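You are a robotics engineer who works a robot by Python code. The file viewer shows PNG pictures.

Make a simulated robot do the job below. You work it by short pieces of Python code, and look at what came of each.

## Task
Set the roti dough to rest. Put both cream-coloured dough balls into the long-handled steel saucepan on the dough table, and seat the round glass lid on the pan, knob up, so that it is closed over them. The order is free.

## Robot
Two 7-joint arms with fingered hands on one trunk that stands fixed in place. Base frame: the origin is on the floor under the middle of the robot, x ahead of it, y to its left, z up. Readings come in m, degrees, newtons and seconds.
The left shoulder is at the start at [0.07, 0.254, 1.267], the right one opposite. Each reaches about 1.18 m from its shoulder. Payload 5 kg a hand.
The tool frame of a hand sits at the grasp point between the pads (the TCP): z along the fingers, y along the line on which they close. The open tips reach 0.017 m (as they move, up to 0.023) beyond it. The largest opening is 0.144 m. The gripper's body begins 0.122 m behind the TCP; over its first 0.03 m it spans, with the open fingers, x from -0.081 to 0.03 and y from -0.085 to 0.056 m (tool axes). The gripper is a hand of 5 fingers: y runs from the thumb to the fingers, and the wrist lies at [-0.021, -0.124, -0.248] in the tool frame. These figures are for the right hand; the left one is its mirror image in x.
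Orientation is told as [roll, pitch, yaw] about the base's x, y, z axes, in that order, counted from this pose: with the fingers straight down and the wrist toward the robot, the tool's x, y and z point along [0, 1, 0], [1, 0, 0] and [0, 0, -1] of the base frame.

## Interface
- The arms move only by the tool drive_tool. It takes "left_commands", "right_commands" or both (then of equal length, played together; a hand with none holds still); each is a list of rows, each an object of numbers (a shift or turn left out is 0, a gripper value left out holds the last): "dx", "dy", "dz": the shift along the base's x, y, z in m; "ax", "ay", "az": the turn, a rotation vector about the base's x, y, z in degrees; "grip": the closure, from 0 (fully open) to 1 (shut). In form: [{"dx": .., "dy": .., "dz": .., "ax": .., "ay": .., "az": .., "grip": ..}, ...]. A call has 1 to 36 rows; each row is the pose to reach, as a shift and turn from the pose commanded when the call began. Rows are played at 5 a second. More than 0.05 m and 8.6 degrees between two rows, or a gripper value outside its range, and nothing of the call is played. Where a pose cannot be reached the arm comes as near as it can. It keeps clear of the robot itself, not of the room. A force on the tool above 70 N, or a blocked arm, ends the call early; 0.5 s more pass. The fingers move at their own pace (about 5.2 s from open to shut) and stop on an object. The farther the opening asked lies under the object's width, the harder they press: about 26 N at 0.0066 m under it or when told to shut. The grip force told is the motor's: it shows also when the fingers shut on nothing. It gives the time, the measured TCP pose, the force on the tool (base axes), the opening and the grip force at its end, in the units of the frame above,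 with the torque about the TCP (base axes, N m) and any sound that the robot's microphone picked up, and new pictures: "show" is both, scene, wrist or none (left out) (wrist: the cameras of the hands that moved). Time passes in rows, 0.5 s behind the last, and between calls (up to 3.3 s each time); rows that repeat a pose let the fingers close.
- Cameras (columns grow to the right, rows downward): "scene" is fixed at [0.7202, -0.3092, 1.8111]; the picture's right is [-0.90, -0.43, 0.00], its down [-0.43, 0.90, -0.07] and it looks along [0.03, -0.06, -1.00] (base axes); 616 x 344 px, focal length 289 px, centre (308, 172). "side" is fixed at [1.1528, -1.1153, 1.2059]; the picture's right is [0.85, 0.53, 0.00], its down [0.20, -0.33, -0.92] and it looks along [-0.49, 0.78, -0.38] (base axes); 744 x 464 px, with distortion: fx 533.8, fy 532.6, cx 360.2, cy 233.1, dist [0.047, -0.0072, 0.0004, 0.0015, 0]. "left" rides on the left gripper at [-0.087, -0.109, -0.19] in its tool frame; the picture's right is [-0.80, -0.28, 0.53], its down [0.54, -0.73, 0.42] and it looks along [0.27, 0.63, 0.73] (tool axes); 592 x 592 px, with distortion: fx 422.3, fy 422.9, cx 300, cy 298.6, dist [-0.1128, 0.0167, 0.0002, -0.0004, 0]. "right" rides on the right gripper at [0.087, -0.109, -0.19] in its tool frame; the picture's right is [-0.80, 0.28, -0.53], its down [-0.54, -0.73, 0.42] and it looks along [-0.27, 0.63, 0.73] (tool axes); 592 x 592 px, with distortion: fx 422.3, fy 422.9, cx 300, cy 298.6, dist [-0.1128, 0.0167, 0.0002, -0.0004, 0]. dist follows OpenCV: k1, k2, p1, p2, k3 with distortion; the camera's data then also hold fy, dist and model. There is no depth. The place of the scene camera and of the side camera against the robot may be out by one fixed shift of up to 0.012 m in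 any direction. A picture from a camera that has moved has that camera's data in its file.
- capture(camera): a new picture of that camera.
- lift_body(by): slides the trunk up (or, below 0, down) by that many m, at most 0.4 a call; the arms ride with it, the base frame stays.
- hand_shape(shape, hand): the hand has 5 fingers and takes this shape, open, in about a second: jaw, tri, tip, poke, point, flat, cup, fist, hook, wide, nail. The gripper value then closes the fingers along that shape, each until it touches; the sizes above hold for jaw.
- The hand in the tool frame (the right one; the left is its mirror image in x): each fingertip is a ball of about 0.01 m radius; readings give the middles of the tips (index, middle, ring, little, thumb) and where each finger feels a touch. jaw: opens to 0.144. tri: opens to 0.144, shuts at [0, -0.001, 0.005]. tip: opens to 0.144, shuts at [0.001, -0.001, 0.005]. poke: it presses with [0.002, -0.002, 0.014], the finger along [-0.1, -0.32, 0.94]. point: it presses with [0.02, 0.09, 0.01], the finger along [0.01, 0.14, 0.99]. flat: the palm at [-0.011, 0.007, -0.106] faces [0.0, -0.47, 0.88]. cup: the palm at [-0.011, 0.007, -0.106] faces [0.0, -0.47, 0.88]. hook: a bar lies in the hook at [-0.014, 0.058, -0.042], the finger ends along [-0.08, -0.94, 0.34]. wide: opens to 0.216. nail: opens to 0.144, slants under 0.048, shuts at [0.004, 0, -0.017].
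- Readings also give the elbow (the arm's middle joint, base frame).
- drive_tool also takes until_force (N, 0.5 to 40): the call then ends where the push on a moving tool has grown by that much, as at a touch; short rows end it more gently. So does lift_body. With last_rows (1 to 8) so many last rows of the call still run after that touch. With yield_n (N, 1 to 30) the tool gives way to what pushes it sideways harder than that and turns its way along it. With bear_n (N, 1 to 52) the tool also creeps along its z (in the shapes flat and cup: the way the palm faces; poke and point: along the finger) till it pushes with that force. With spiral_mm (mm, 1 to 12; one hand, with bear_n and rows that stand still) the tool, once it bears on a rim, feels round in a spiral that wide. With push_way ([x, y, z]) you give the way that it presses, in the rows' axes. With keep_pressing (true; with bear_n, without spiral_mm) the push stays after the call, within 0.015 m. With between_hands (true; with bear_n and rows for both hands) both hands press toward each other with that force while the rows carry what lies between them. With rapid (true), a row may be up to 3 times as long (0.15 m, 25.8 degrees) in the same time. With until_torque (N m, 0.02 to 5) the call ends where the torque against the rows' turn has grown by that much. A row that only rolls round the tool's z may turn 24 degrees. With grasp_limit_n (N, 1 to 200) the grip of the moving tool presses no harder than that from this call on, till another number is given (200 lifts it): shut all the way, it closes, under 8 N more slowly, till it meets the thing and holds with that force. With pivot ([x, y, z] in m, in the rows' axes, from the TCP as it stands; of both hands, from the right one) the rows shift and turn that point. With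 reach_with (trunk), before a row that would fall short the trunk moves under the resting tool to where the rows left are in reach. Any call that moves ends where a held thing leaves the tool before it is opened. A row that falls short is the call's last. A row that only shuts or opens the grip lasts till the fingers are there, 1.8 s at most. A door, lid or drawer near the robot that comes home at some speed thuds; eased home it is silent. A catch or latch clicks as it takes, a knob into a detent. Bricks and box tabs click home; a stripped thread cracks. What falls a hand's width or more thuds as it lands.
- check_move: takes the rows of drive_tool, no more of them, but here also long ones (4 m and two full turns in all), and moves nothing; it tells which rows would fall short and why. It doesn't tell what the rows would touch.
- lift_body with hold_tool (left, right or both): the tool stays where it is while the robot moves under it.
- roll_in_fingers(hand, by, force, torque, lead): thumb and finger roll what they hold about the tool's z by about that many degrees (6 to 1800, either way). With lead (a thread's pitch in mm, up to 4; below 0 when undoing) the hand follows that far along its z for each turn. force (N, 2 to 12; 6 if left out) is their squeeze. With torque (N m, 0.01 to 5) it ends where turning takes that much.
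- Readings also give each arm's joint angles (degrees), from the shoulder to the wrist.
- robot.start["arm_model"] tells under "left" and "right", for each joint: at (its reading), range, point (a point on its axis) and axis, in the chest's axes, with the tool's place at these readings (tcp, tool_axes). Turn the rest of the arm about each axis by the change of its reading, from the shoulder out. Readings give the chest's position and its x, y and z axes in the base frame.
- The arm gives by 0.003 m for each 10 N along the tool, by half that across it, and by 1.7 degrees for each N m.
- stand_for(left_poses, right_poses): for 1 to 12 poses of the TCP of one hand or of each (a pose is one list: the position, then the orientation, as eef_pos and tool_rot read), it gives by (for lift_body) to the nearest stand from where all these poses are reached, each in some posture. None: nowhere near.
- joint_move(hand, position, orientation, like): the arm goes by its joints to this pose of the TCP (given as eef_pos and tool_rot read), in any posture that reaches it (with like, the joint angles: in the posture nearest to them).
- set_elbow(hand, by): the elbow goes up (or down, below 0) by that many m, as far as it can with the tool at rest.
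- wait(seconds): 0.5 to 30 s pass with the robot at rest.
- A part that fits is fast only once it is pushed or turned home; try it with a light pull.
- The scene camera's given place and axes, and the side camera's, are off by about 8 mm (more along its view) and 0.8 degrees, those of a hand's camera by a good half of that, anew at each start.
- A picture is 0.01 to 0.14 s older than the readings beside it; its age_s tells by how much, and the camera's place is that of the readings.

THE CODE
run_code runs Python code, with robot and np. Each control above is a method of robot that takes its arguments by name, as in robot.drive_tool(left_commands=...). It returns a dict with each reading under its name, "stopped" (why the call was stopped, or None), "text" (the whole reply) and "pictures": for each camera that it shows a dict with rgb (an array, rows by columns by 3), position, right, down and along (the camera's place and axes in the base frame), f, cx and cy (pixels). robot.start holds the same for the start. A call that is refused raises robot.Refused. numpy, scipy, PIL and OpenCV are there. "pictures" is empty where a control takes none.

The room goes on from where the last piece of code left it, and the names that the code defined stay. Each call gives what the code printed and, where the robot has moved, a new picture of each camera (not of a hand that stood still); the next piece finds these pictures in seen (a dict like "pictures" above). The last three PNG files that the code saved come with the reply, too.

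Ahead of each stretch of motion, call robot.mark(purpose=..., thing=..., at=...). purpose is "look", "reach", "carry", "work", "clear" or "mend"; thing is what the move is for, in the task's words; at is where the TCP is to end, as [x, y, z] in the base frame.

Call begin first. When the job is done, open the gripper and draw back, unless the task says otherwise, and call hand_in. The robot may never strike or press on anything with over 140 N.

Request:
begin()

```text
The code runs in /workdir/runs/start0.
clock: 0.0
left_eef_pos: [0.7571, -0.0201, 1.106]
left_tool_rot: [0.1, 0.0, 0.0]
left_wrist_force: [0.0, 0.3, -0.1]
left_moment: [0.02, 0.0, 0.0]
left_width: 0.1437
left_grip_force: 0.0
left_shape: jaw
left_fingertips: [[-0.0092, 0.0807, 0.0048], [0.016, 0.0818, 0.006], [0.0398, 0.0827, 0.0001], [0.061, 0.0796, -0.0268], [0.0008, -0.0831, 0.0023]]
left_joint angles: [59.8, 6.1, -39.3, 102.7, 20.8, -115.5, 45.1]
left_elbow: [0.4897, 0.281, 1.0557]
right_eef_pos: [0.4629, -0.6284, 1.04]
right_tool_rot: [0.0, 0.0, 0.1]
right_wrist_force: [0.1, 0.0, 0.8]
right_moment: [0.0, -0.02, -0.02]
right_width: 0.1439
right_grip_force: 0.1
right_shape: jaw
right_fingertips: [[0.0093, 0.0808, 0.0047], [-0.0168, 0.0811, 0.0058], [-0.0387, 0.0833, 0.0], [-0.0608, 0.08, -0.0261], [-0.0003, -0.0825, 0.0026]]
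right_joint angles: [-32.3, 57.3, 59.0, 125.8, 73.2, -85.7, 6.6]
right_elbow: [-0.0384, -0.6639, 1.0658]
trunk travel left (down, up): [-0.365, 0.575]
chest position: [0.0057, -0.003, 1.2672]
chest axes: [[1.0, 0.0, -0.0042], [0.0, 1.0, 0.0028], [0.0042, -0.0028, 1.0]]
at 0 s; pictures: scene, right, left, side
```

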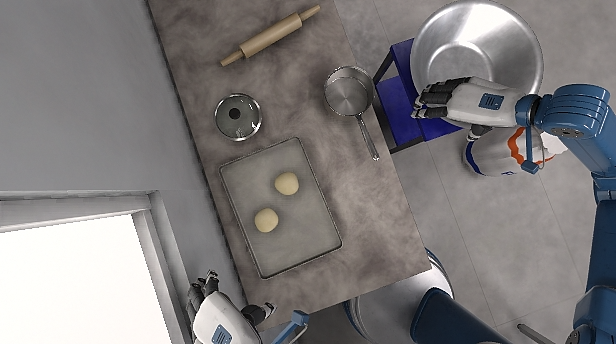

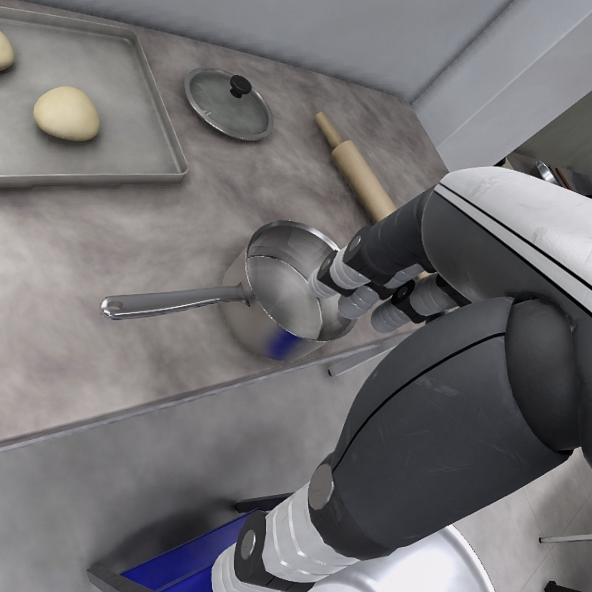

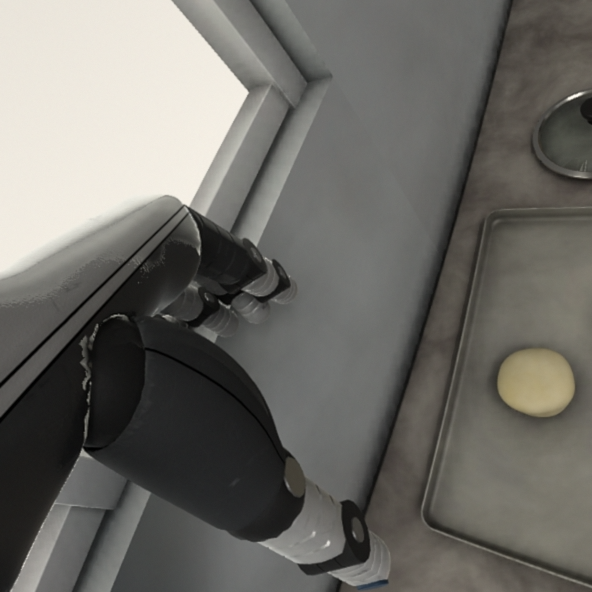

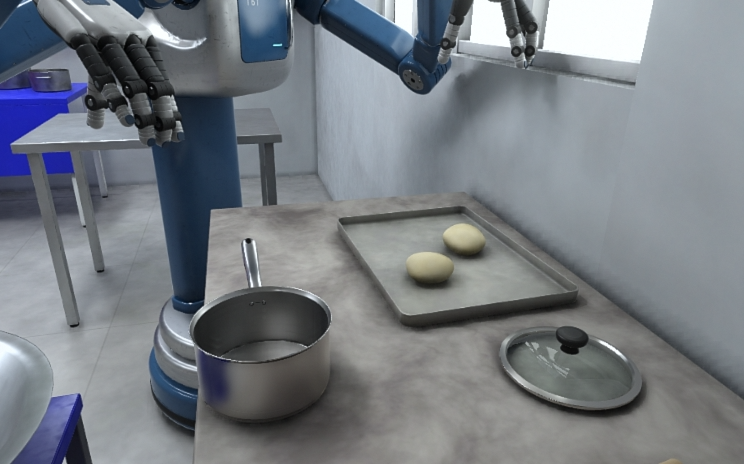

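```python
import cv2, json
from PIL import Image
S=robot.start
print([k for k in S.keys()])
P0=S['pictures']
for k,p in P0.items():
    print(k,{kk:(vv if kk!='rgb' else vv.shape) for kk,vv in p.items()})
print(S['arm_model'])
def crop(p,box,s,name):
    im=Image.fromarray(np.asarray(p['rgb']).astype(np.uint8)).crop(box)
    im=im.resize((im.width*s,im.height*s),Image.BICUBIC); im.save(name)
crop(P0['scene'],(200,50,400,290),5,'a.png')
crop(P0['side'],(170,190,670,440),3,'b.png')
crop(P0['right'],(0,30,400,380),3,'c.png')
```

```text
['stopped', 'text', 'clock', 'left_eef_pos', 'left_tool_rot', 'left_wrist_force', 'left_moment', 'left_width', 'left_grip_force', 'left_shape', 'left_fingertips', 'left_joint angles', 'left_elbow', 'right_eef_pos', 'right_tool_rot', 'right_wrist_force', 'right_moment', 'right_width', 'right_grip_force', 'right_shape', 'right_fingertips', 'right_joint angles', 'right_elbow', 'trunk travel left (down, up)', 'chest position', 'chest axes', 'pictures', 'arm_model']
scene {'position': array([ 0.7202, -0.3092,  1.8111]), 'right': array([-0.9016, -0.4325,  0.    ]), 'down': array([-0.4315,  0.8995, -0.0692]), 'along': array([ 0.0299, -0.0624, -0.9976]), 'f': 289.1, 'cx': 308.0, 'cy': 172.0, 'age_s': 0.086, 'rgb': (344, 616, 3)}
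right {'position': array([ 0.3546, -0.5422,  1.2313]), 'right': array([ 0.2855, -0.7969,  0.5324]), 'down': array([-0.7266, -0.5423, -0.422 ]), 'along': array([ 0.625 , -0.2664, -0.7338]), 'f': 422.3, 'cx': 300.0, 'cy': 298.6, 'fy': 422.9, 'dist': array([-0.1128,  0.0167,  0.0002, -0.0004,  0.    ]), 'model': 'radial', 'age_s': 0.054, 'rgb': (592, 592, 3)}
left {'position': array([ 0.649 , -0.1083,  1.2958]), 'right': array([-0.285 , -0.7961, -0.5339]), 'down': array([-0.7264,  0.5428, -0.4215]), 'along': array([ 0.6254,  0.2677, -0.733 ]), 'f': 422.3, 'cx': 300.0, 'cy': 298.6, 'fy': 422.9, 'dist': array([-0.1128,  0.0167,  0.0002, -0.0004,  0.    ]), 'model': 'radial', 'age_s': 0.037, 'rgb': (592, 592, 3)}
side {'position': array([ 1.1528, -1.1153,  1.2059]), 'right': array([0.85  , 0.5269, 0.    ]), 'down': array([ 0.2023, -0.3264, -0.9233]), 'along': array([-0.4865,  0.7848, -0.384 ]), 'f': 533.8, 'cx': 360.2, 'cy': 233.1, 'fy': 532.6, 'dist': array([ 0.047 , -0.0072,  0.0004,  0.0015,  0.    ]), 'model': 'radial', 'age_s': 0.101, 'rgb': (464, 744, 3)}
{'left': {'at': [59.76, 6.07, -39.31, 102.71, 20.76, -115.5, 45.08], 'range': [[-66.0, 170.0], [-23.0, 147.0], [-147.0, 147.0], [2.0, 144.0], [-164.0, 164.0], [-115.0, 115.0], [-172.0, 172.0]], 'point': [[0.0647, 0.1752, 0.0002], [0.0647, 0.2572, 0.0], [0.1856, 0.2719, -0.0699], [0.4833, 0.284, -0.2104], [0.5501, 0.1949, -0.1213], [0.6219, 0.0081, 0.0938], [0.6554, 0.0079, 0.0501]], 'axis': [[0.0, -1.0, 0.0028], [0.5, 0.0024, 0.866], [-0.8612, -0.1044, 0.4975], [-0.2459, -0.771, -0.5875], [-0.2445, 0.6358, -0.7321], [-0.5623, -0.708, -0.4271], [-0.6077, 0.0036, 0.7941]], 'slides': [False, False, False, False, False, False, False], 'tcp': [0.7481, -0.0143, -0.1534], 'tool_axes': [[0.0, 1.0, -0.0045], [1.0, 0.0001, 0.0074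], [0.0074, -0.0045, -1.0]]}, 'right': {'at': [-32.29, 57.3, 59.05, 125.78, 73.17, -85.73, 6.59], 'range': [[-66.0, 170.0], [-23.0, 147.0], [-147.0, 147.0], [2.0, 144.0], [-164.0, 164.0], [-115.0, 115.0], [-172.0, 172.0]], 'point': [[0.0647, -0.1682, 0.0012], [0.0647, -0.2502, 0.0014], [0.0244, -0.3685, -0.0626], [-0.0407, -0.6609, -0.1999], [0.083, -0.6782, -0.1309], [0.3274, -0.6436, 0.0284], [0.3608, -0.6438, -0.0153]], 'axis': [[0.0, -1.0, 0.0028], [-0.8476, 0.0015, 0.5306], [-0.2867, -0.8428, -0.4556], [-0.4972, -0.2756, 0.8227], [0.832, 0.1175, 0.5422], [0.0917, -0.993, 0.0746], [0.6077, -0.0036, -0.7942]], 'slides': [False, False, False, False, False, False, False], 'tcp': [0.4535, -0.6235, -0.219], 'tool_axes': [[-0.0005, 1.0, -0.0049], [1.0, 0.0005, 0.0074], [0.0074, -0.0049, -1.0]]}}
at 0 s; pictures: a.png, b.png, c.png
```

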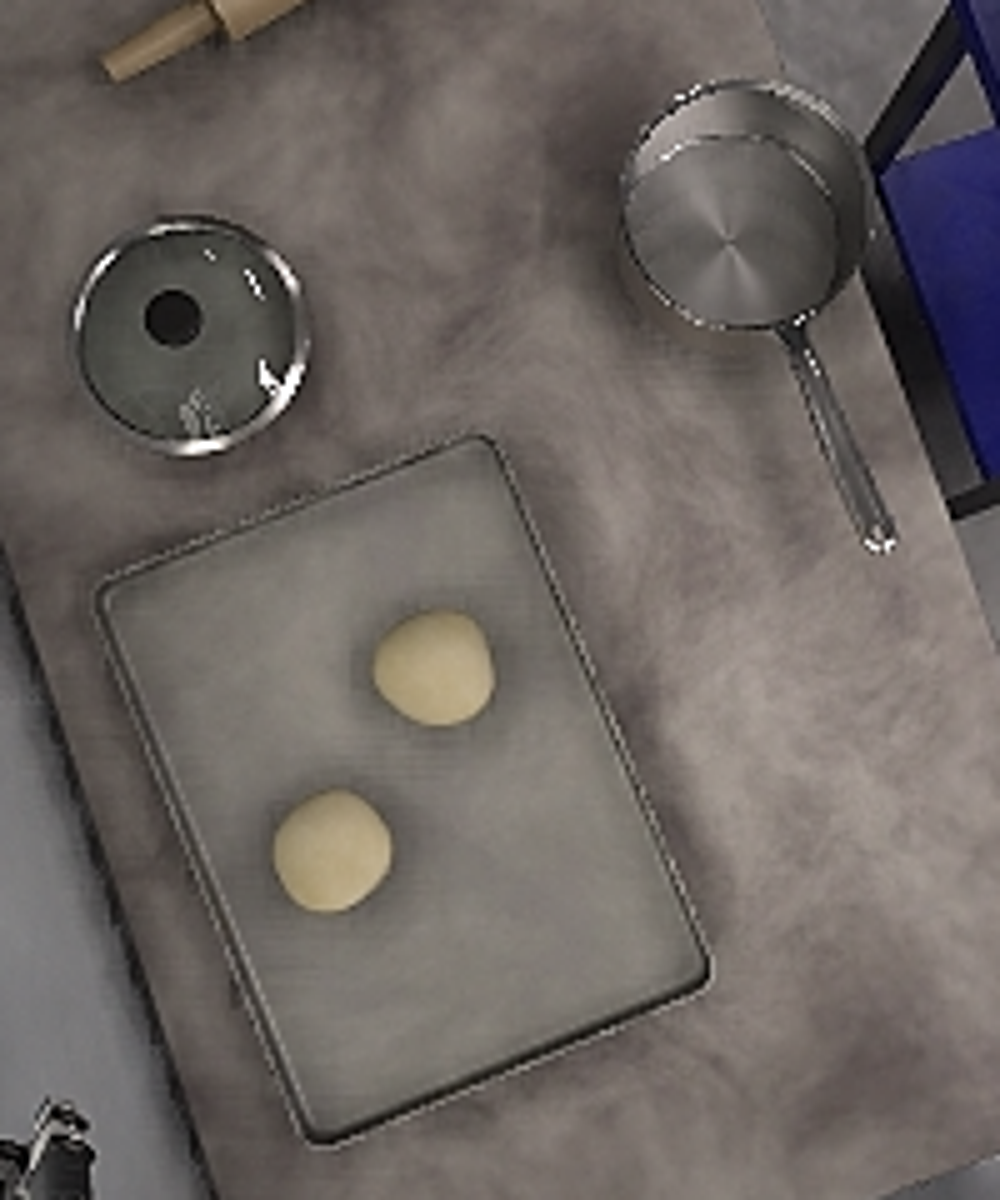

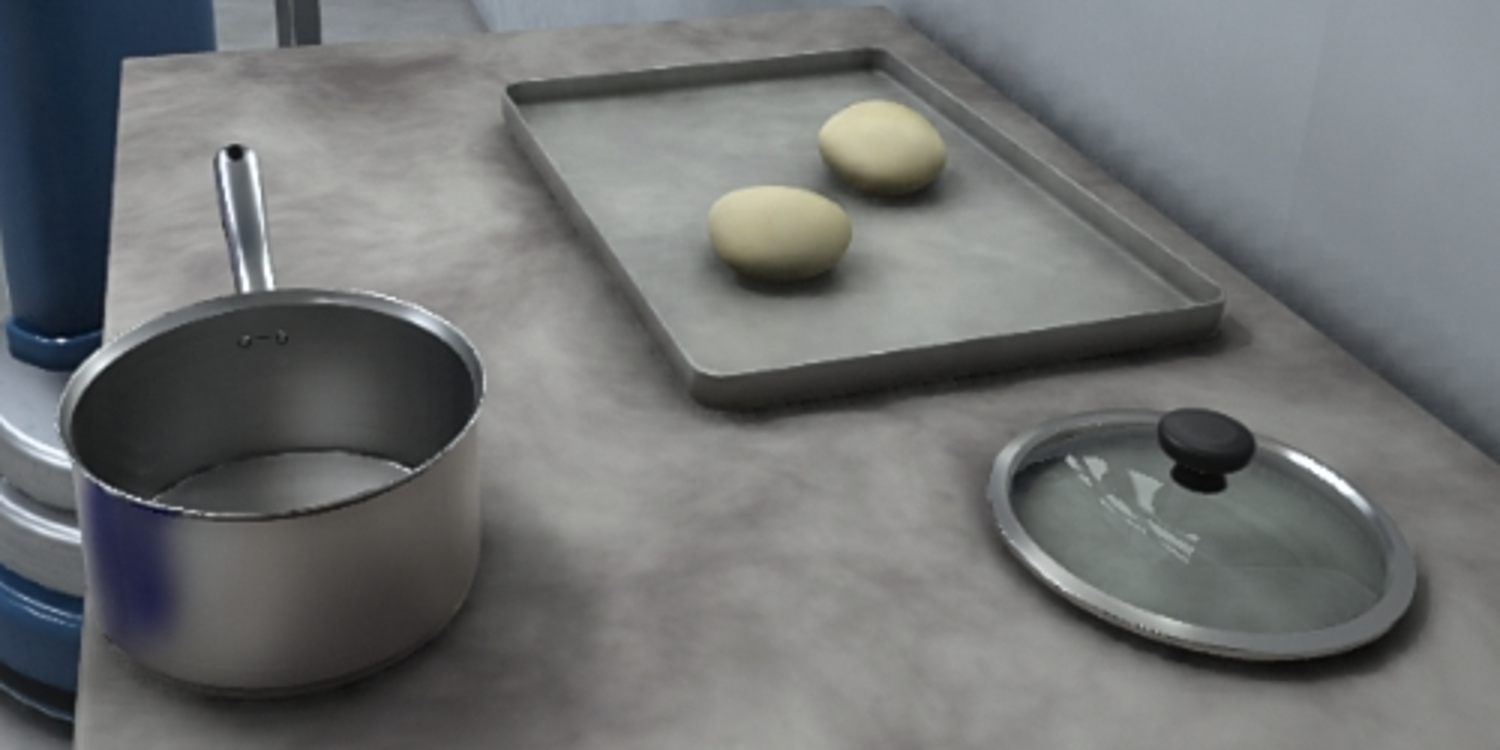

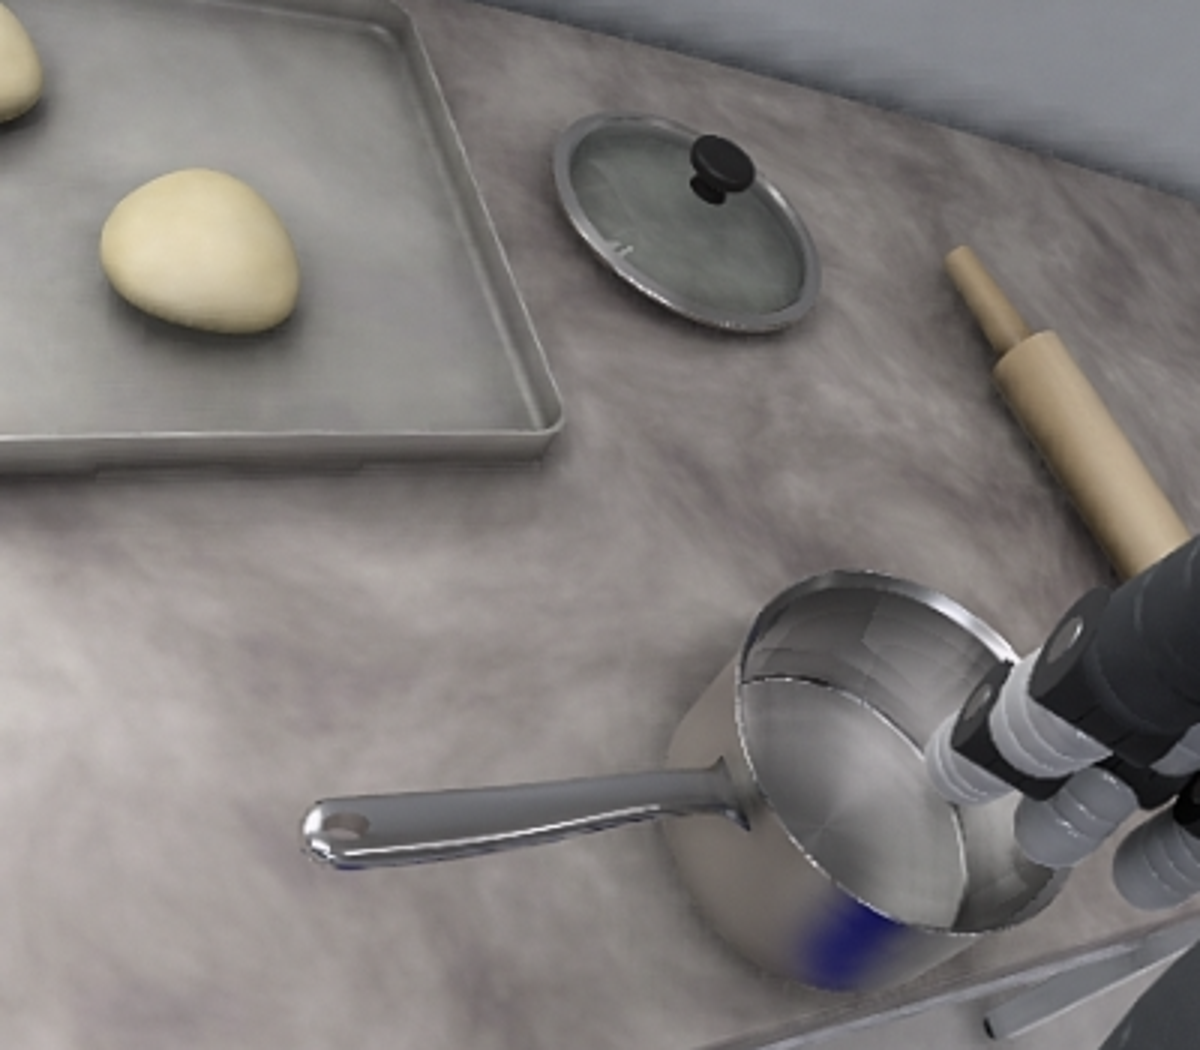

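```python
from scipy.optimize import least_squares
from scipy.spatial.transform import Rotation as Rot
def Kd(p):
    K=np.array([[p['f'],0,p['cx']],[0,p.get('fy',p['f']),p['cy']],[0,0,1.]])
    return K,np.array(p.get('dist',np.zeros(5)),float)
def Rm(p): return np.array([p['right'],p['down'],p['along']])
def ray(p,uv):
    K,d=Kd(p)
    n=cv2.undistortPoints(np.array([[uv]],float),K,d)[0,0]
    v=Rm(p).T@np.array([n[0],n[1],1]); return np.array(p['position']),v/np.linalg.norm(v)
def proj(p,X):
    K,d=Kd(p); X=np.atleast_2d(np.array(X,float))
    Xc=(X-p['position'])@Rm(p).T
    return cv2.projectPoints(Xc,np.zeros(3),np.zeros(3),K,d)[0][:,0,:]
def tri(obs):
    A=np.zeros((3,3));b=np.zeros(3)
    for p,uv in obs:
        o,v=ray(p,uv);M=np.eye(3)-np.outer(v,v);A+=M;b+=M@o
    X=np.linalg.solve(A,b)
    return X,[np.round(proj(p,X)[0]-uv,1) for p,uv in obs]
def onz(p,uv,z):
    o,v=ray(p,uv); return o+v*(z-o[2])/v[2]
sc=lambda u,v:(200+u/5-.4,50+v/5-.4)
sd=lambda u,v:(170+u/3-.33,190+v/3-.33)
rt=lambda u,v:(u/3-.33,30+v/3-.33)
C,Sd,Rr,Lf=P0['scene'],P0['side'],P0['right'],P0['left']
pts={
'ballA':[(C,sc(435,668)),(Sd,sd(779,233)),(Rr,rt(200,251))],
'ballB':[(C,sc(333,850)),(Sd,sd(882,148)),(Lf,(536,382))],
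'knob':[(C,sc(173,317)),(Sd,sd(1207,433)),(Rr,rt(724,160))],
'handle':[(C,sc(877,532)),(Sd,sd(235,152)),(Rr,rt(345,826))],
'tray1':[(C,sc(487,437)),(Sd,sd(700,374)),(Rr,rt(560,428))],
'tray2':[(C,sc(97,590)),(Sd,sd(1222,300)),(Lf,(487,211))],
'tray3':[(C,sc(315,1147)),(Sd,sd(878,47)),(Lf,(422,522))],
'tray4':[(C,sc(712,982)),(Sd,sd(505,87))],
'panfloor':[(C,sc(730,243)),(Rr,rt(828,822))],
}
for k,o in pts.items():
    X,r=tri(o);print(k,X.round(4),r)
```

```text
ballA [ 0.7966 -0.2987  0.7681] [array([1. , 2.3]), array([0.3, 1.4]), array([ 6.2, -1.3])]
ballB [ 0.8028 -0.1515  0.7722] [array([1.7, 2.4]), array([-0.5,  1.4]), array([-2.2, -9.2])]
knob [ 1.0718 -0.4449  0.8013] [array([1. , 1.6]), array([1.1, 2.4]), array([ 2.7, -2. ])]
handle [ 0.5579 -0.5123  0.8434] [array([2.5, 2.4]), array([0.9, 3.1]), array([ 8.6, -6.7])]
tray1 [ 0.8352 -0.4709  0.7685] [array([1.7, 1.3]), array([2.1, 2.1]), array([ 2.8, -2.4])]
tray2 [ 1.0433 -0.2418  0.7663] [array([0.6, 2.6]), array([1.3, 1.9]), array([ 2.3, -5.4])]
tray3 [0.7232 0.0391 0.7742] [array([1.6, 2.5]), array([-0.5,  0.6]), array([-0.7, -9.9])]
tray4 [ 0.5268 -0.1921  0.7771] [array([ 1.1, -0.1]), array([1.8, 0.1])]
panfloor [ 0.7452 -0.6914  0.7309] [array([-0.1,  0.4]), array([1. , 0.3])]
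at 0 s; pictures: none, as the robot has not moved
```

```python
R0=np.array([[0,1,0],[1,0,0],[0,0,-1.]]).T
def toolR(rpy): return Rot.from_euler('xyz',rpy,degrees=True).as_matrix()@R0
def tips(r,h): return np.array(r[h+'_eef_pos'])+np.array(r[h+'_fingertips'])@toolR(r[h+'_tool_rot']).T
def view(p,box,s,pts=(),curves=(),balls=(),gain=1):
    im=np.array(Image.fromarray(np.asarray(p['rgb']).astype(np.uint8)).crop(box).resize(((box[2]-box[0])*s,(box[3]-box[1])*s),Image.BICUBIC))
    if gain!=1: im=(255*(im/255.)**(1/gain)).astype(np.uint8)
    f=lambda uv:((np.array(uv)-box[:2]+.5)*s-.5)
    for X in pts:
        u=f(proj(p,X)[0]); cv2.drawMarker(im,tuple(int(round(a)) for a in u),(255,0,0),cv2.MARKER_CROSS,10,1)
    for X,r in balls:
        o=np.array(p['position']);v=X-o;v/=np.linalg.norm(v);a=np.cross(v,[0.3,.2,1]);a/=np.linalg.norm(a);b=np.cross(v,a)
        t=np.linspace(0,2*np.pi,60);c=X+r*(np.outer(np.cos(t),a)+np.outer(np.sin(t),b))
        cv2.polylines(im,[np.round(f(proj(p,c))).astype(np.int32)],False,(255,0,0),1)
    for c in curves:
        cv2.polylines(im,[np.round(f(proj(p,c))).astype(np.int32)],False,(0,255,0),1)
    return im
def save(ims,name):
    if not isinstance(ims,list): ims=[ims]
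    H=max(i.shape[0] for i in ims)
    Image.fromarray(np.hstack([np.pad(i,((0,H-i.shape[0]),(0,4),(0,0))) for i in ims])).save(name)
tr,tl=tips(S,'right'),tips(S,'left')
B=[(t,.01) for t in list(tr)+list(tl)]
save([view(Sd,(70,80,200,160),6,balls=B),view(Sd,(425,10,555,90),6,balls=B)],'a.png')
save([view(C,(400,70,500,150),8,balls=B),view(C,(180,260,290,344),8,balls=B)],'b.png')
save([view(Rr,(190,240,450,592),3,balls=B[:5]),view(Lf,(170,240,430,592),3,balls=B[5:])],'c.png')
```

```text
at 0 s; pictures: a.png, b.png, c.png
```

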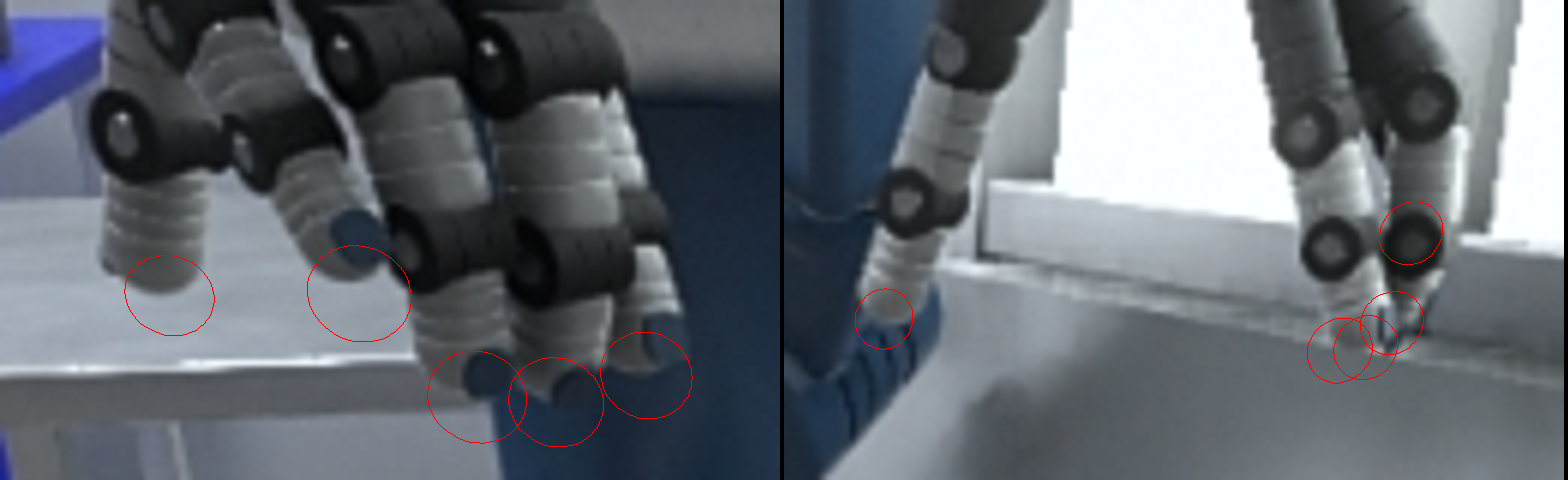

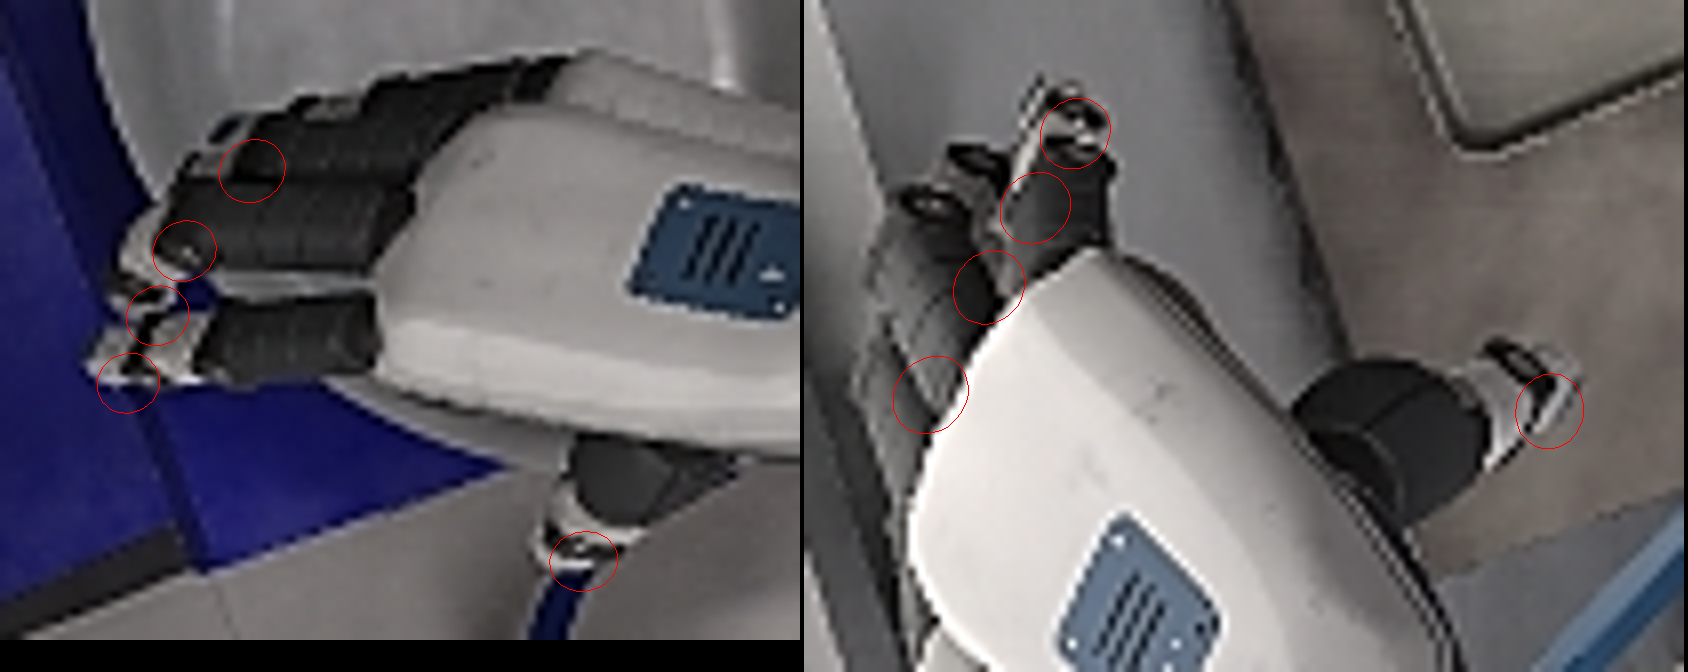

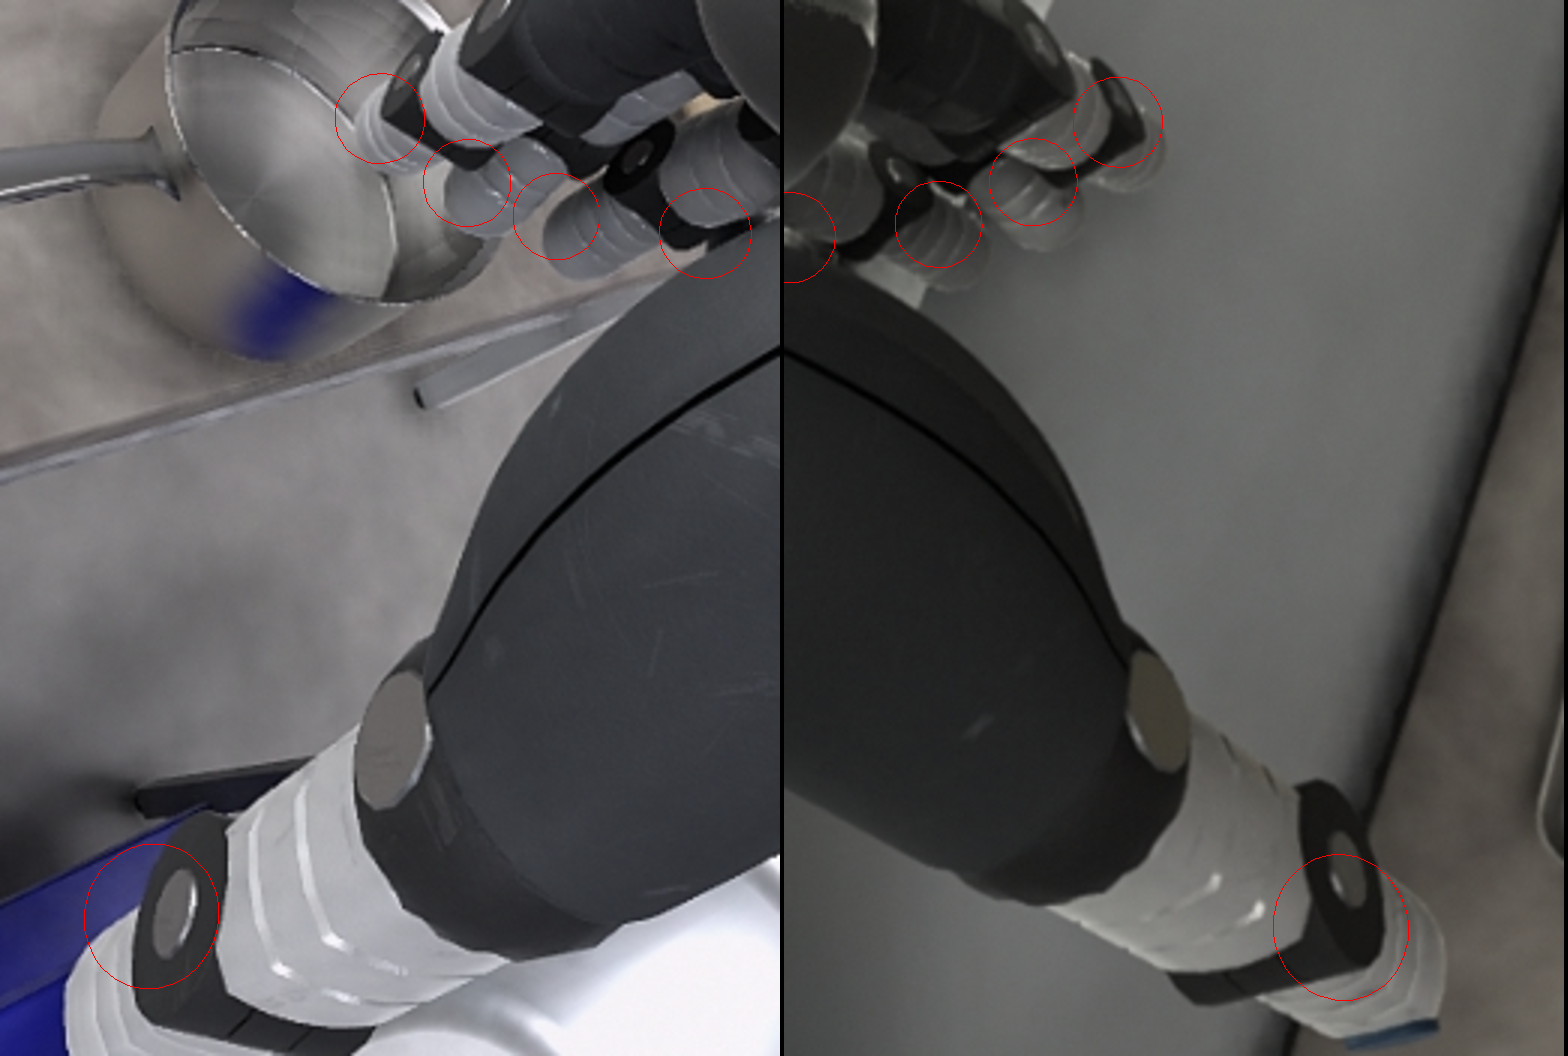

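```python
save([view(Sd,(180,275,340,430),6,gain=1.3),view(C,(315,58,385,128),12,gain=1.3)],'a.png')
save([view(Sd,(490,315,655,420),6,gain=1.5),view(C,(205,85,270,150),12,gain=1.5)],'b.png')
save([view(Rr,(210,210,370,370),6,gain=1.2),view(Rr,(175,55,285,150),8,gain=1.5)],'c.png')
```

```text
at 0 s; pictures: a.png, b.png, c.png
```

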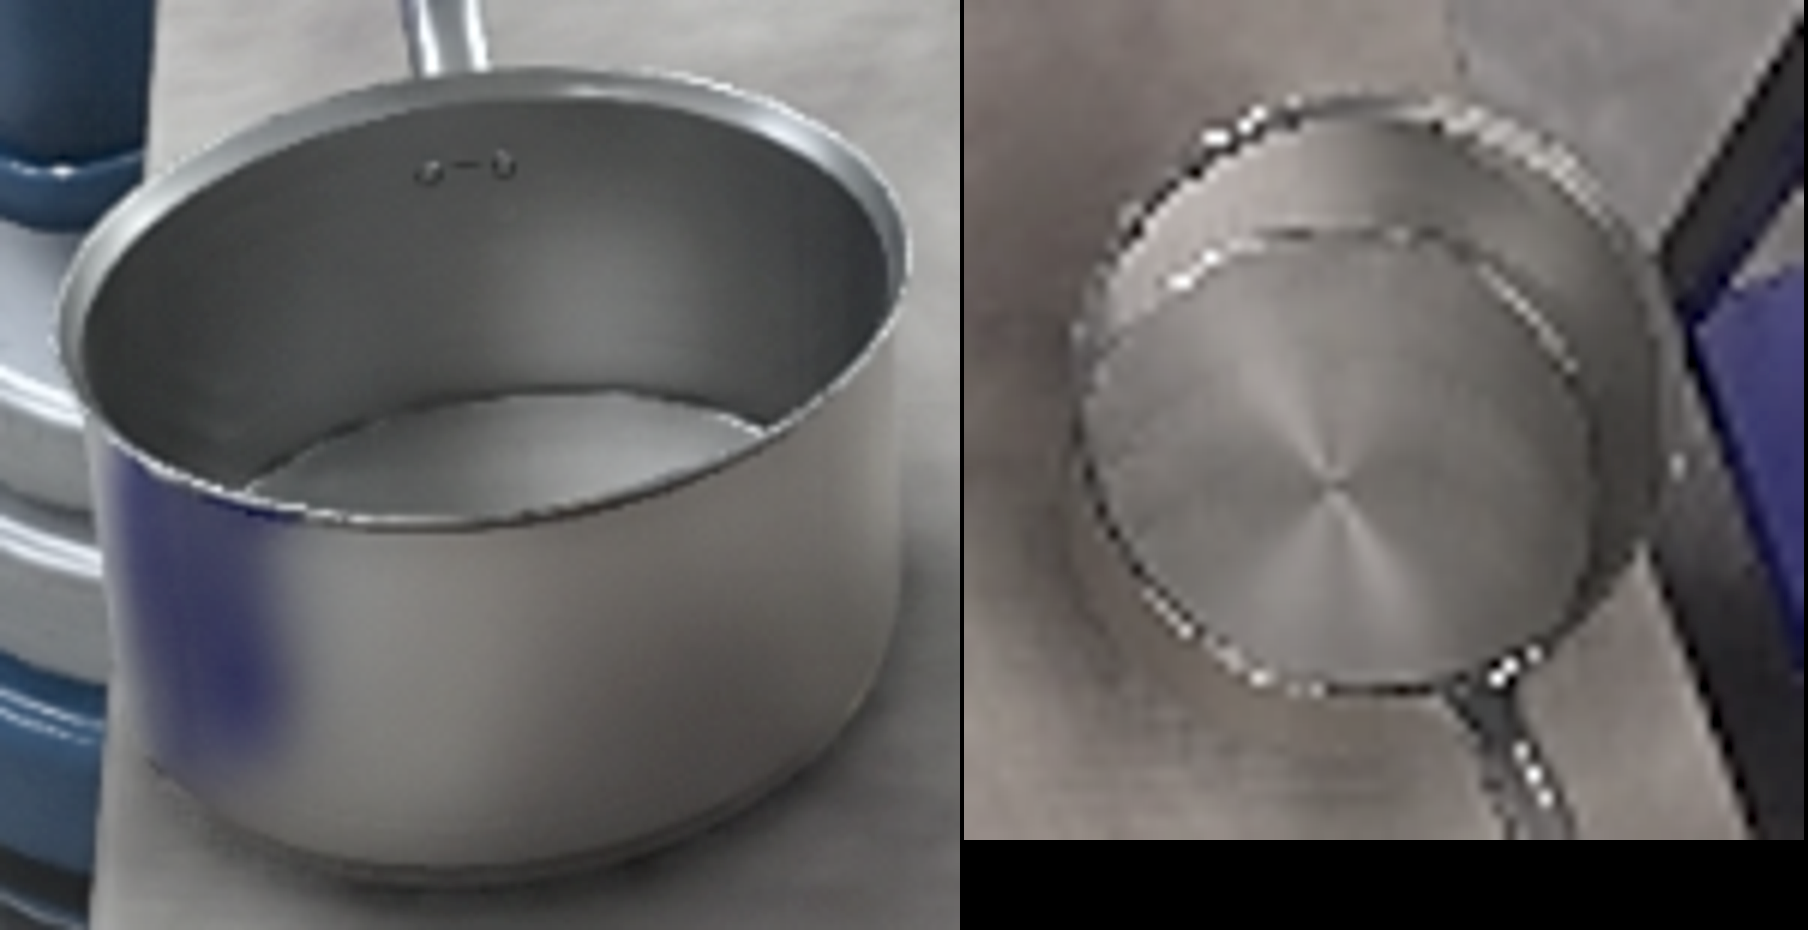

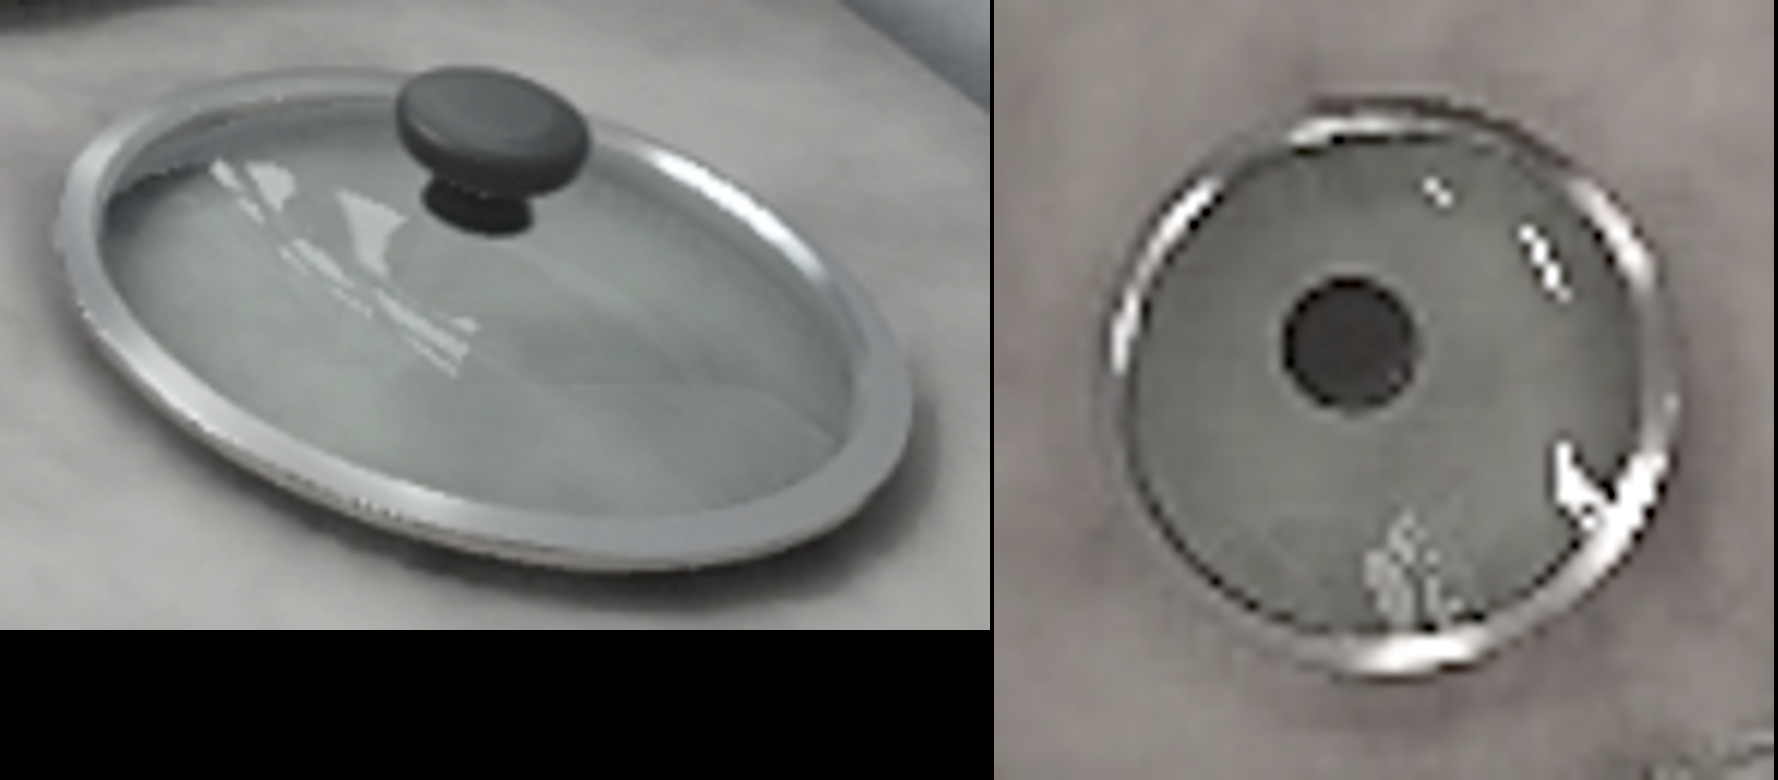

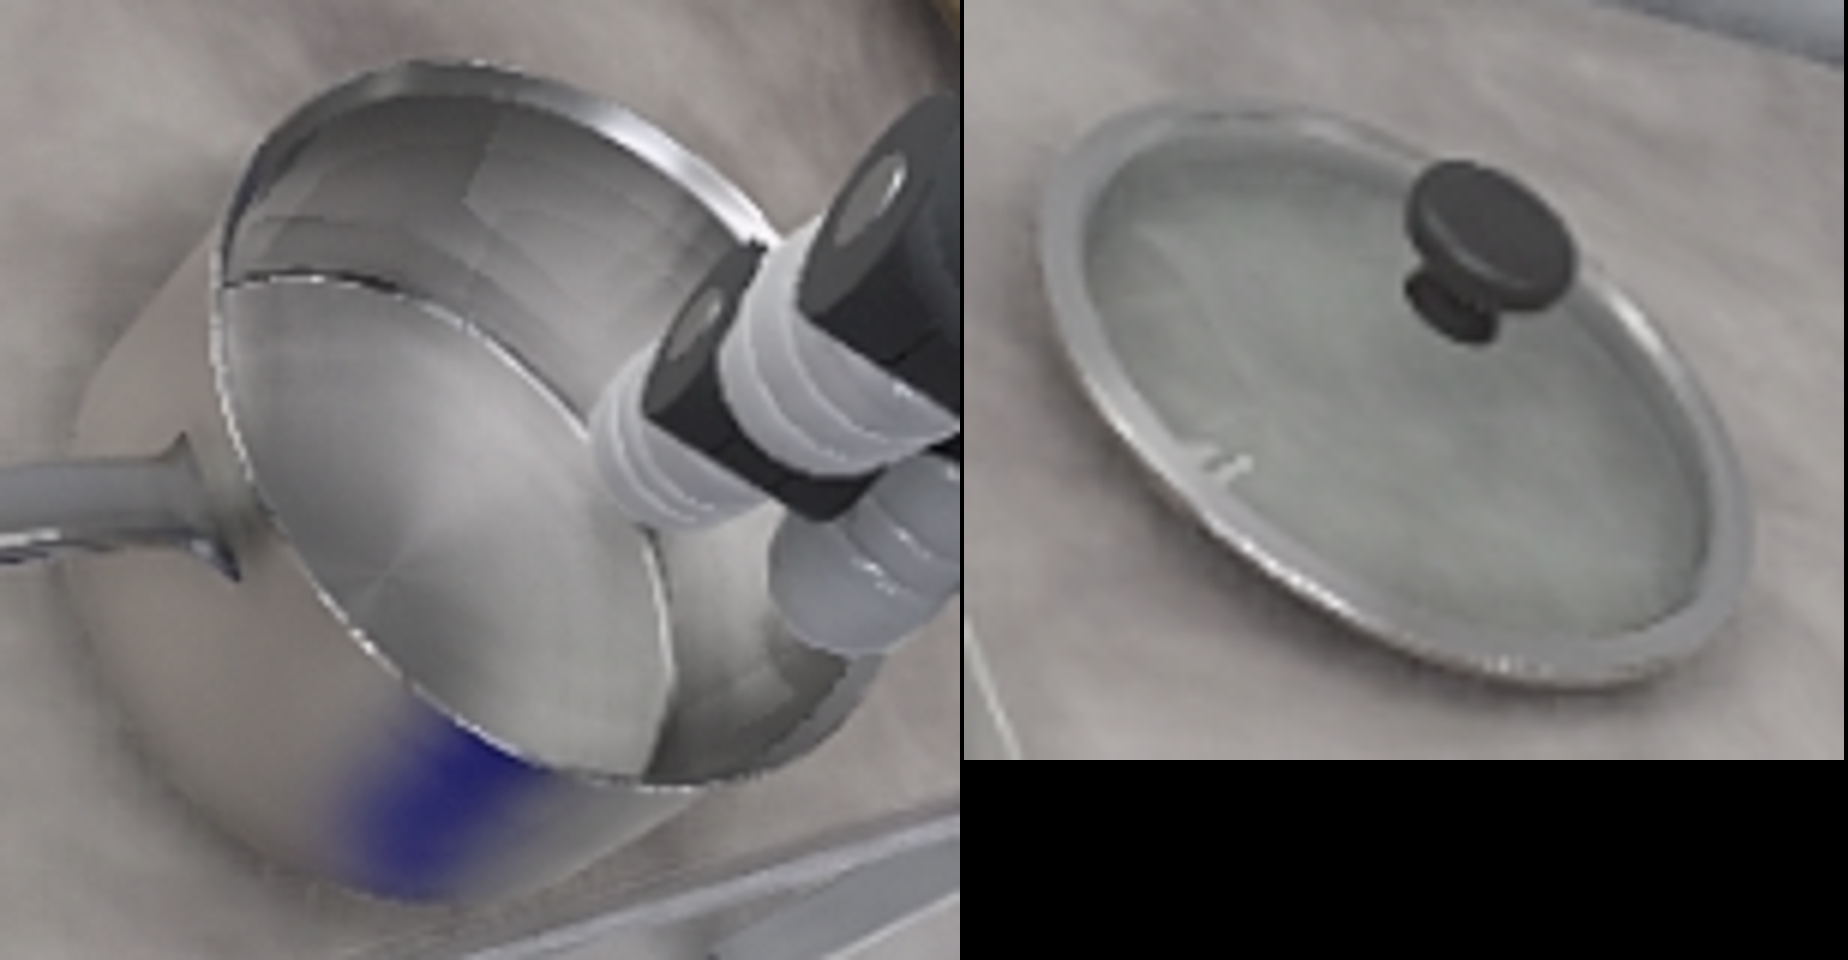

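```python
def un(box,s,pts,off=0): return [((u-off+.5)/s-.5+box[0],(v+.5)/s-.5+box[1]) for u,v in pts]
for k in P0: P0[k]['name']=k
circ={
'rim':([0.745,-0.69,0.83,0.085],[
 (Sd,un((180,275),6,[(56,320),(90,235),(200,152),(330,100),(560,67),(700,78),(830,130),(908,240),(870,350),(770,437),(620,497),(430,526),(250,503),(120,440)])),
 (C,un((315,58),12,[(1370,97),(1215,132),(1100,265),(1077,400),(1110,535),(1260,682),(1380,692),(1600,600),(1678,440),(1650,265),(1560,155)],964)),
 (Rr,un((210,210),6,[(460,61),(330,88),(245,170),(213,300),(245,470),(365,645),(520,757),(670,790),(810,750),(878,665),(620,107),(750,205)]))]),
'riminner':([0.745,-0.69,0.825,0.08],[
 (Sd,un((180,275),6,[(85,340),(130,245),(250,163),(400,114),(560,98),(700,110),(820,160),(886,255)])),
 (Rr,un((210,210),6,[(440,95),(340,115),(260,200),(600,135),(720,220)]))]),
'floor':([0.745,-0.69,0.745,0.078],[
 (Sd,un((180,275),6,[(250,487),(340,432),(460,399),(580,389),(690,404),(760,430)])),
 (C,un((315,58),12,[(1180,282),(1300,234),(1420,236),(1520,300),(1592,430),(1588,550)],964)),
 (Rr,un((210,210),6,[(235,283),(320,279),(400,291),(470,327),(580,430),(655,560),(672,670),(650,765)]))]),
'lid':([1.07,-0.445,0.755,0.085],[
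 (Sd,un((490,315),6,[(58,230),(90,145),(200,82),(320,66),(680,148),(820,255),(912,400),(870,495),(760,545),(620,557),(400,515),(200,420),(90,320)])),
 (C,un((205,85),12,[(1390,105),(1200,175),(1105,370),(1150,560),(1390,678),(1600,595),(1678,400),(1620,215)],994)),
 (Rr,un((175,55),8,[(1042,240),(1075,140),(1210,95),(1370,130),(1640,310),(1752,520),(1715,630),(1580,675),(1400,638),(1220,530),(1090,390)],964))]),
'lidin':([1.07,-0.445,0.758,0.075],[
 (Sd,un((490,315),6,[(103,235),(150,340),(300,440),(480,500),(640,518),(790,490),(852,390),(790,275),(660,180),(320,97),(180,120)])),
 (C,un((205,85),12,[(1380,140),(1215,200),(1130,390),(1200,580),(1390,635),(1570,565),(1640,390),(1570,210)],994)),
 (Rr,un((175,55),8,[(1085,250),(1120,165),(1230,138),(1708,520),(1680,600),(1570,636),(1420,605),(1270,520),(1130,380),(1620,330)],964))]),
}
pts['knob']=[(C,un((205,85),12,[(1349,341)],994)[0]),(Sd,un((490,315),6,[(495,108)])[0]),(Rr,un((175,55),8,[(1497,220)],964)[0])]
pts['panfloor']=[(C,un((315,58),12,[(1332,486)],964)[0]),(Rr,un((210,210),6,[(383,580)])[0])]
# known points (fingertips)
known=[(Sd,un((70,80),6,[(155,252)])[0],tr[4],2),(Sd,un((70,80),6,[(345,240)])[0],tr[3],2),(Sd,un((70,80),6,[(465,355)])[0],tr[2],2),(Sd,un((70,80),6,[(552,360)])[0],tr[1],2),(Sd,un((70,80),6,[(643,332)])[0],tr[0],2),
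(Sd,un((425,10),6,[(888,296)],784)[0],tl[4],2),(Sd,un((425,10),6,[(1350,322)],784)[0],tl[0],2)]
cams=['scene','side','right','left']
def corr(p,x,sh=np.zeros(3)):
    q=dict(p);R=Rm(p);R2=Rot.from_rotvec(x[3:6]).as_matrix()@R
    q['position']=np.array(p['position'])+R.T@x[:3]+(sh if p['name'] in('scene','side') else 0)
    q['right'],q['down'],q['along']=R2;return q
def circle(c,n=180):
    t=np.linspace(0,2*np.pi,n+1);return np.c_[c[0]+c[3]*np.cos(t),c[1]+c[3]*np.sin(t),np.full(n+1,c[2])]
def curved(q,cv,uv):
    P=proj(q,cv);uv=np.array(uv);a=P[:-1];b=P[1:];m=(a+b)/2
    i=np.argmin(((uv[:,None]-m[None])**2).sum(2),1);d=b[i]-a[i];e=uv-a[i]
    return (d[:,0]*e[:,1]-d[:,1]*e[:,0])/np.linalg.norm(d,axis=1)
def BA(verbose=True):
    global CAL,SH,PT,CI
    pk=list(pts);ck=list(circ)
    x0=np.r_[np.zeros(27),np.concatenate([tri(pts[k])[0] for k in pk]),np.concatenate([circ[k][0] for k in ck])]
    def unp(x):
        return {c:x[6*i:6*i+6] for i,c in enumerate(cams)},x[24:27],{k:x[27+3*i:30+3*i] for i,k in enumerate(pk)},{k:x[27+3*len(pk)+4*i:31+3*len(pk)+4*i] for i,k in enumerate(ck)}
    def res(x):
        cal,sh,pt,ci=unp(x);r=[sh/.006]
        for c in cams:
            s=1 if c in('scene','side') else .55
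            r+=[cal[c][:3]/(np.array([.005,.005,.008])*s),cal[c][3:]/(np.radians(.55)*s)]
        cc={}
        def Q(p):
            if id(p) not in cc: cc[id(p)]=corr(p,cal[p['name']],sh)
            return cc[id(p)]
        for k in pk:
            for p,uv in pts[k]: r.append((proj(Q(p),pt[k])[0]-uv)/((1.5 if k[:4] in('tray','ball') else .8)*(.6 if p['name']=='scene' else 1)))
        for k in ck:
            for p,uv in circ[k][1]: r.append(curved(Q(p),circle(ci[k]),uv)/.8)
        for p,uv,X,s in known: r.append((proj(Q(p),X)[0]-uv)/s)
        r+=[(ci['rim'][:2]-ci['floor'][:2])/.0005,(ci['rim'][:2]-ci['riminner'][:2])/.0005,(ci['rim'][:2]-pt['panfloor'][:2])/.0005,(ci['lid'][:2]-pt['knob'][:2])/.0005,(ci['lid'][:2]-ci['lidin'][:2])/.0005]
        r.append(np.array([pt['tray%d'%i][2]-pt['tray1'][2] for i in(2,3,4)])/.001)
        return np.concatenate(r)
    s=least_squares(res,x0,x_scale=.01,loss='soft_l1',f_scale=2)
    CAL,SH,PT,CI=unp(s.x)
    sg=unp(np.sqrt(np.diag(np.linalg.inv(s.jac.T@s.jac))))
    if verbose:
        print('cost',s.cost,len(s.fun),'sh',SH.round(4))
        for c in cams: print(c,CAL[c][:3].round(4),np.degrees(CAL[c][3:]).round(2))
        for k in pk: print(k,PT[k].round(4),sg[2][k].round(4),[np.round(proj(fix(p),PT[k])[0]-uv,1).tolist() for p,uv in pts[k]])
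        for k in ck: print(k,CI[k].round(4),sg[3][k].round(4),[round(float(np.std(curved(fix(p),circle(CI[k]),uv))),2) for p,uv in circ[k][1]])
def fix(p,name=None):
    if name: p['name']=name
    return corr(p,CAL[p['name']],SH)
BA()
```

```text
cost 35.678585314844554 235 sh [-0.0055  0.0018 -0.0017]
scene [ 0.0009  0.0029 -0.0065] [ 0.41 -0.09 -0.02]
side [-0.0018  0.0033  0.003 ] [ 0.22 -0.32  0.38]
right [-0.0016 -0.0013  0.0116] [-0.4   0.32  0.21]
left [-0.0011 -0.0009  0.0029] [-0.19  0.05 -0.23]
ballA [ 0.7926 -0.2923  0.762 ] [0.0029 0.0034 0.0033] [[-0.4, 0.3], [-0.1, -0.5], [0.3, 0.6]]
ballB [ 0.7988 -0.1457  0.7655] [0.0028 0.0034 0.004 ] [[0.6, -0.1], [-1.2, 0.2], [-1.0, -0.5]]
knob [ 1.067  -0.4376  0.7976] [0.0029 0.0028 0.0025] [[-0.0, 0.4], [0.1, 0.2], [0.4, -0.3]]
handle [ 0.5538 -0.5078  0.8378] [0.0023 0.0022 0.0021] [[0.4, 0.2], [0.3, 0.2], [0.2, -0.1]]
tray1 [ 0.8306 -0.4659  0.7631] [0.003  0.0028 0.0027] [[0.5, -0.6], [1.3, -0.3], [-0.7, 0.8]]
tray2 [ 1.0402 -0.2358  0.763 ] [0.0032 0.0038 0.0028] [[-0.6, 0.6], [1.0, -0.5], [1.9, 0.3]]
tray3 [0.7195 0.0488 0.7632] [0.0029 0.0041 0.0028] [[0.3, -0.3], [-0.8, 0.7], [-0.7, -0.1]]
tray4 [ 0.514  -0.1778  0.763 ] [0.0036 0.0043 0.0028] [[0.1, -0.2], [0.1, -0.8]]
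panfloor [ 0.7327 -0.6781  0.7423] [0.0025 0.002  0.0029] [[0.2, 0.4], [-0.1, -0.3]]
rim [ 0.7327 -0.6779  0.8331  0.089 ] [0.0025 0.0019 0.0018 0.0005] [0.46, 0.38, 0.14]
riminner [ 0.7328 -0.6779  0.8281  0.0835] [0.0025 0.0019 0.0019 0.0007] [0.37, 0.32]
floor [ 0.7327 -0.6781  0.7461  0.0827] [0.0025 0.002  0.0024 0.0012] [0.37, 0.34, 0.33]
lid [ 1.0671 -0.4375  0.7504  0.0902] [0.0029 0.0027 0.0025 0.0005] [0.55, 0.45, 0.27]
lidin [ 1.067  -0.4376  0.75    0.0789] [0.0029 0.0027 0.0025 0.0005] [0.86, 0.43, 0.49]
at 0 s; pictures: none, as the robot has not moved
```

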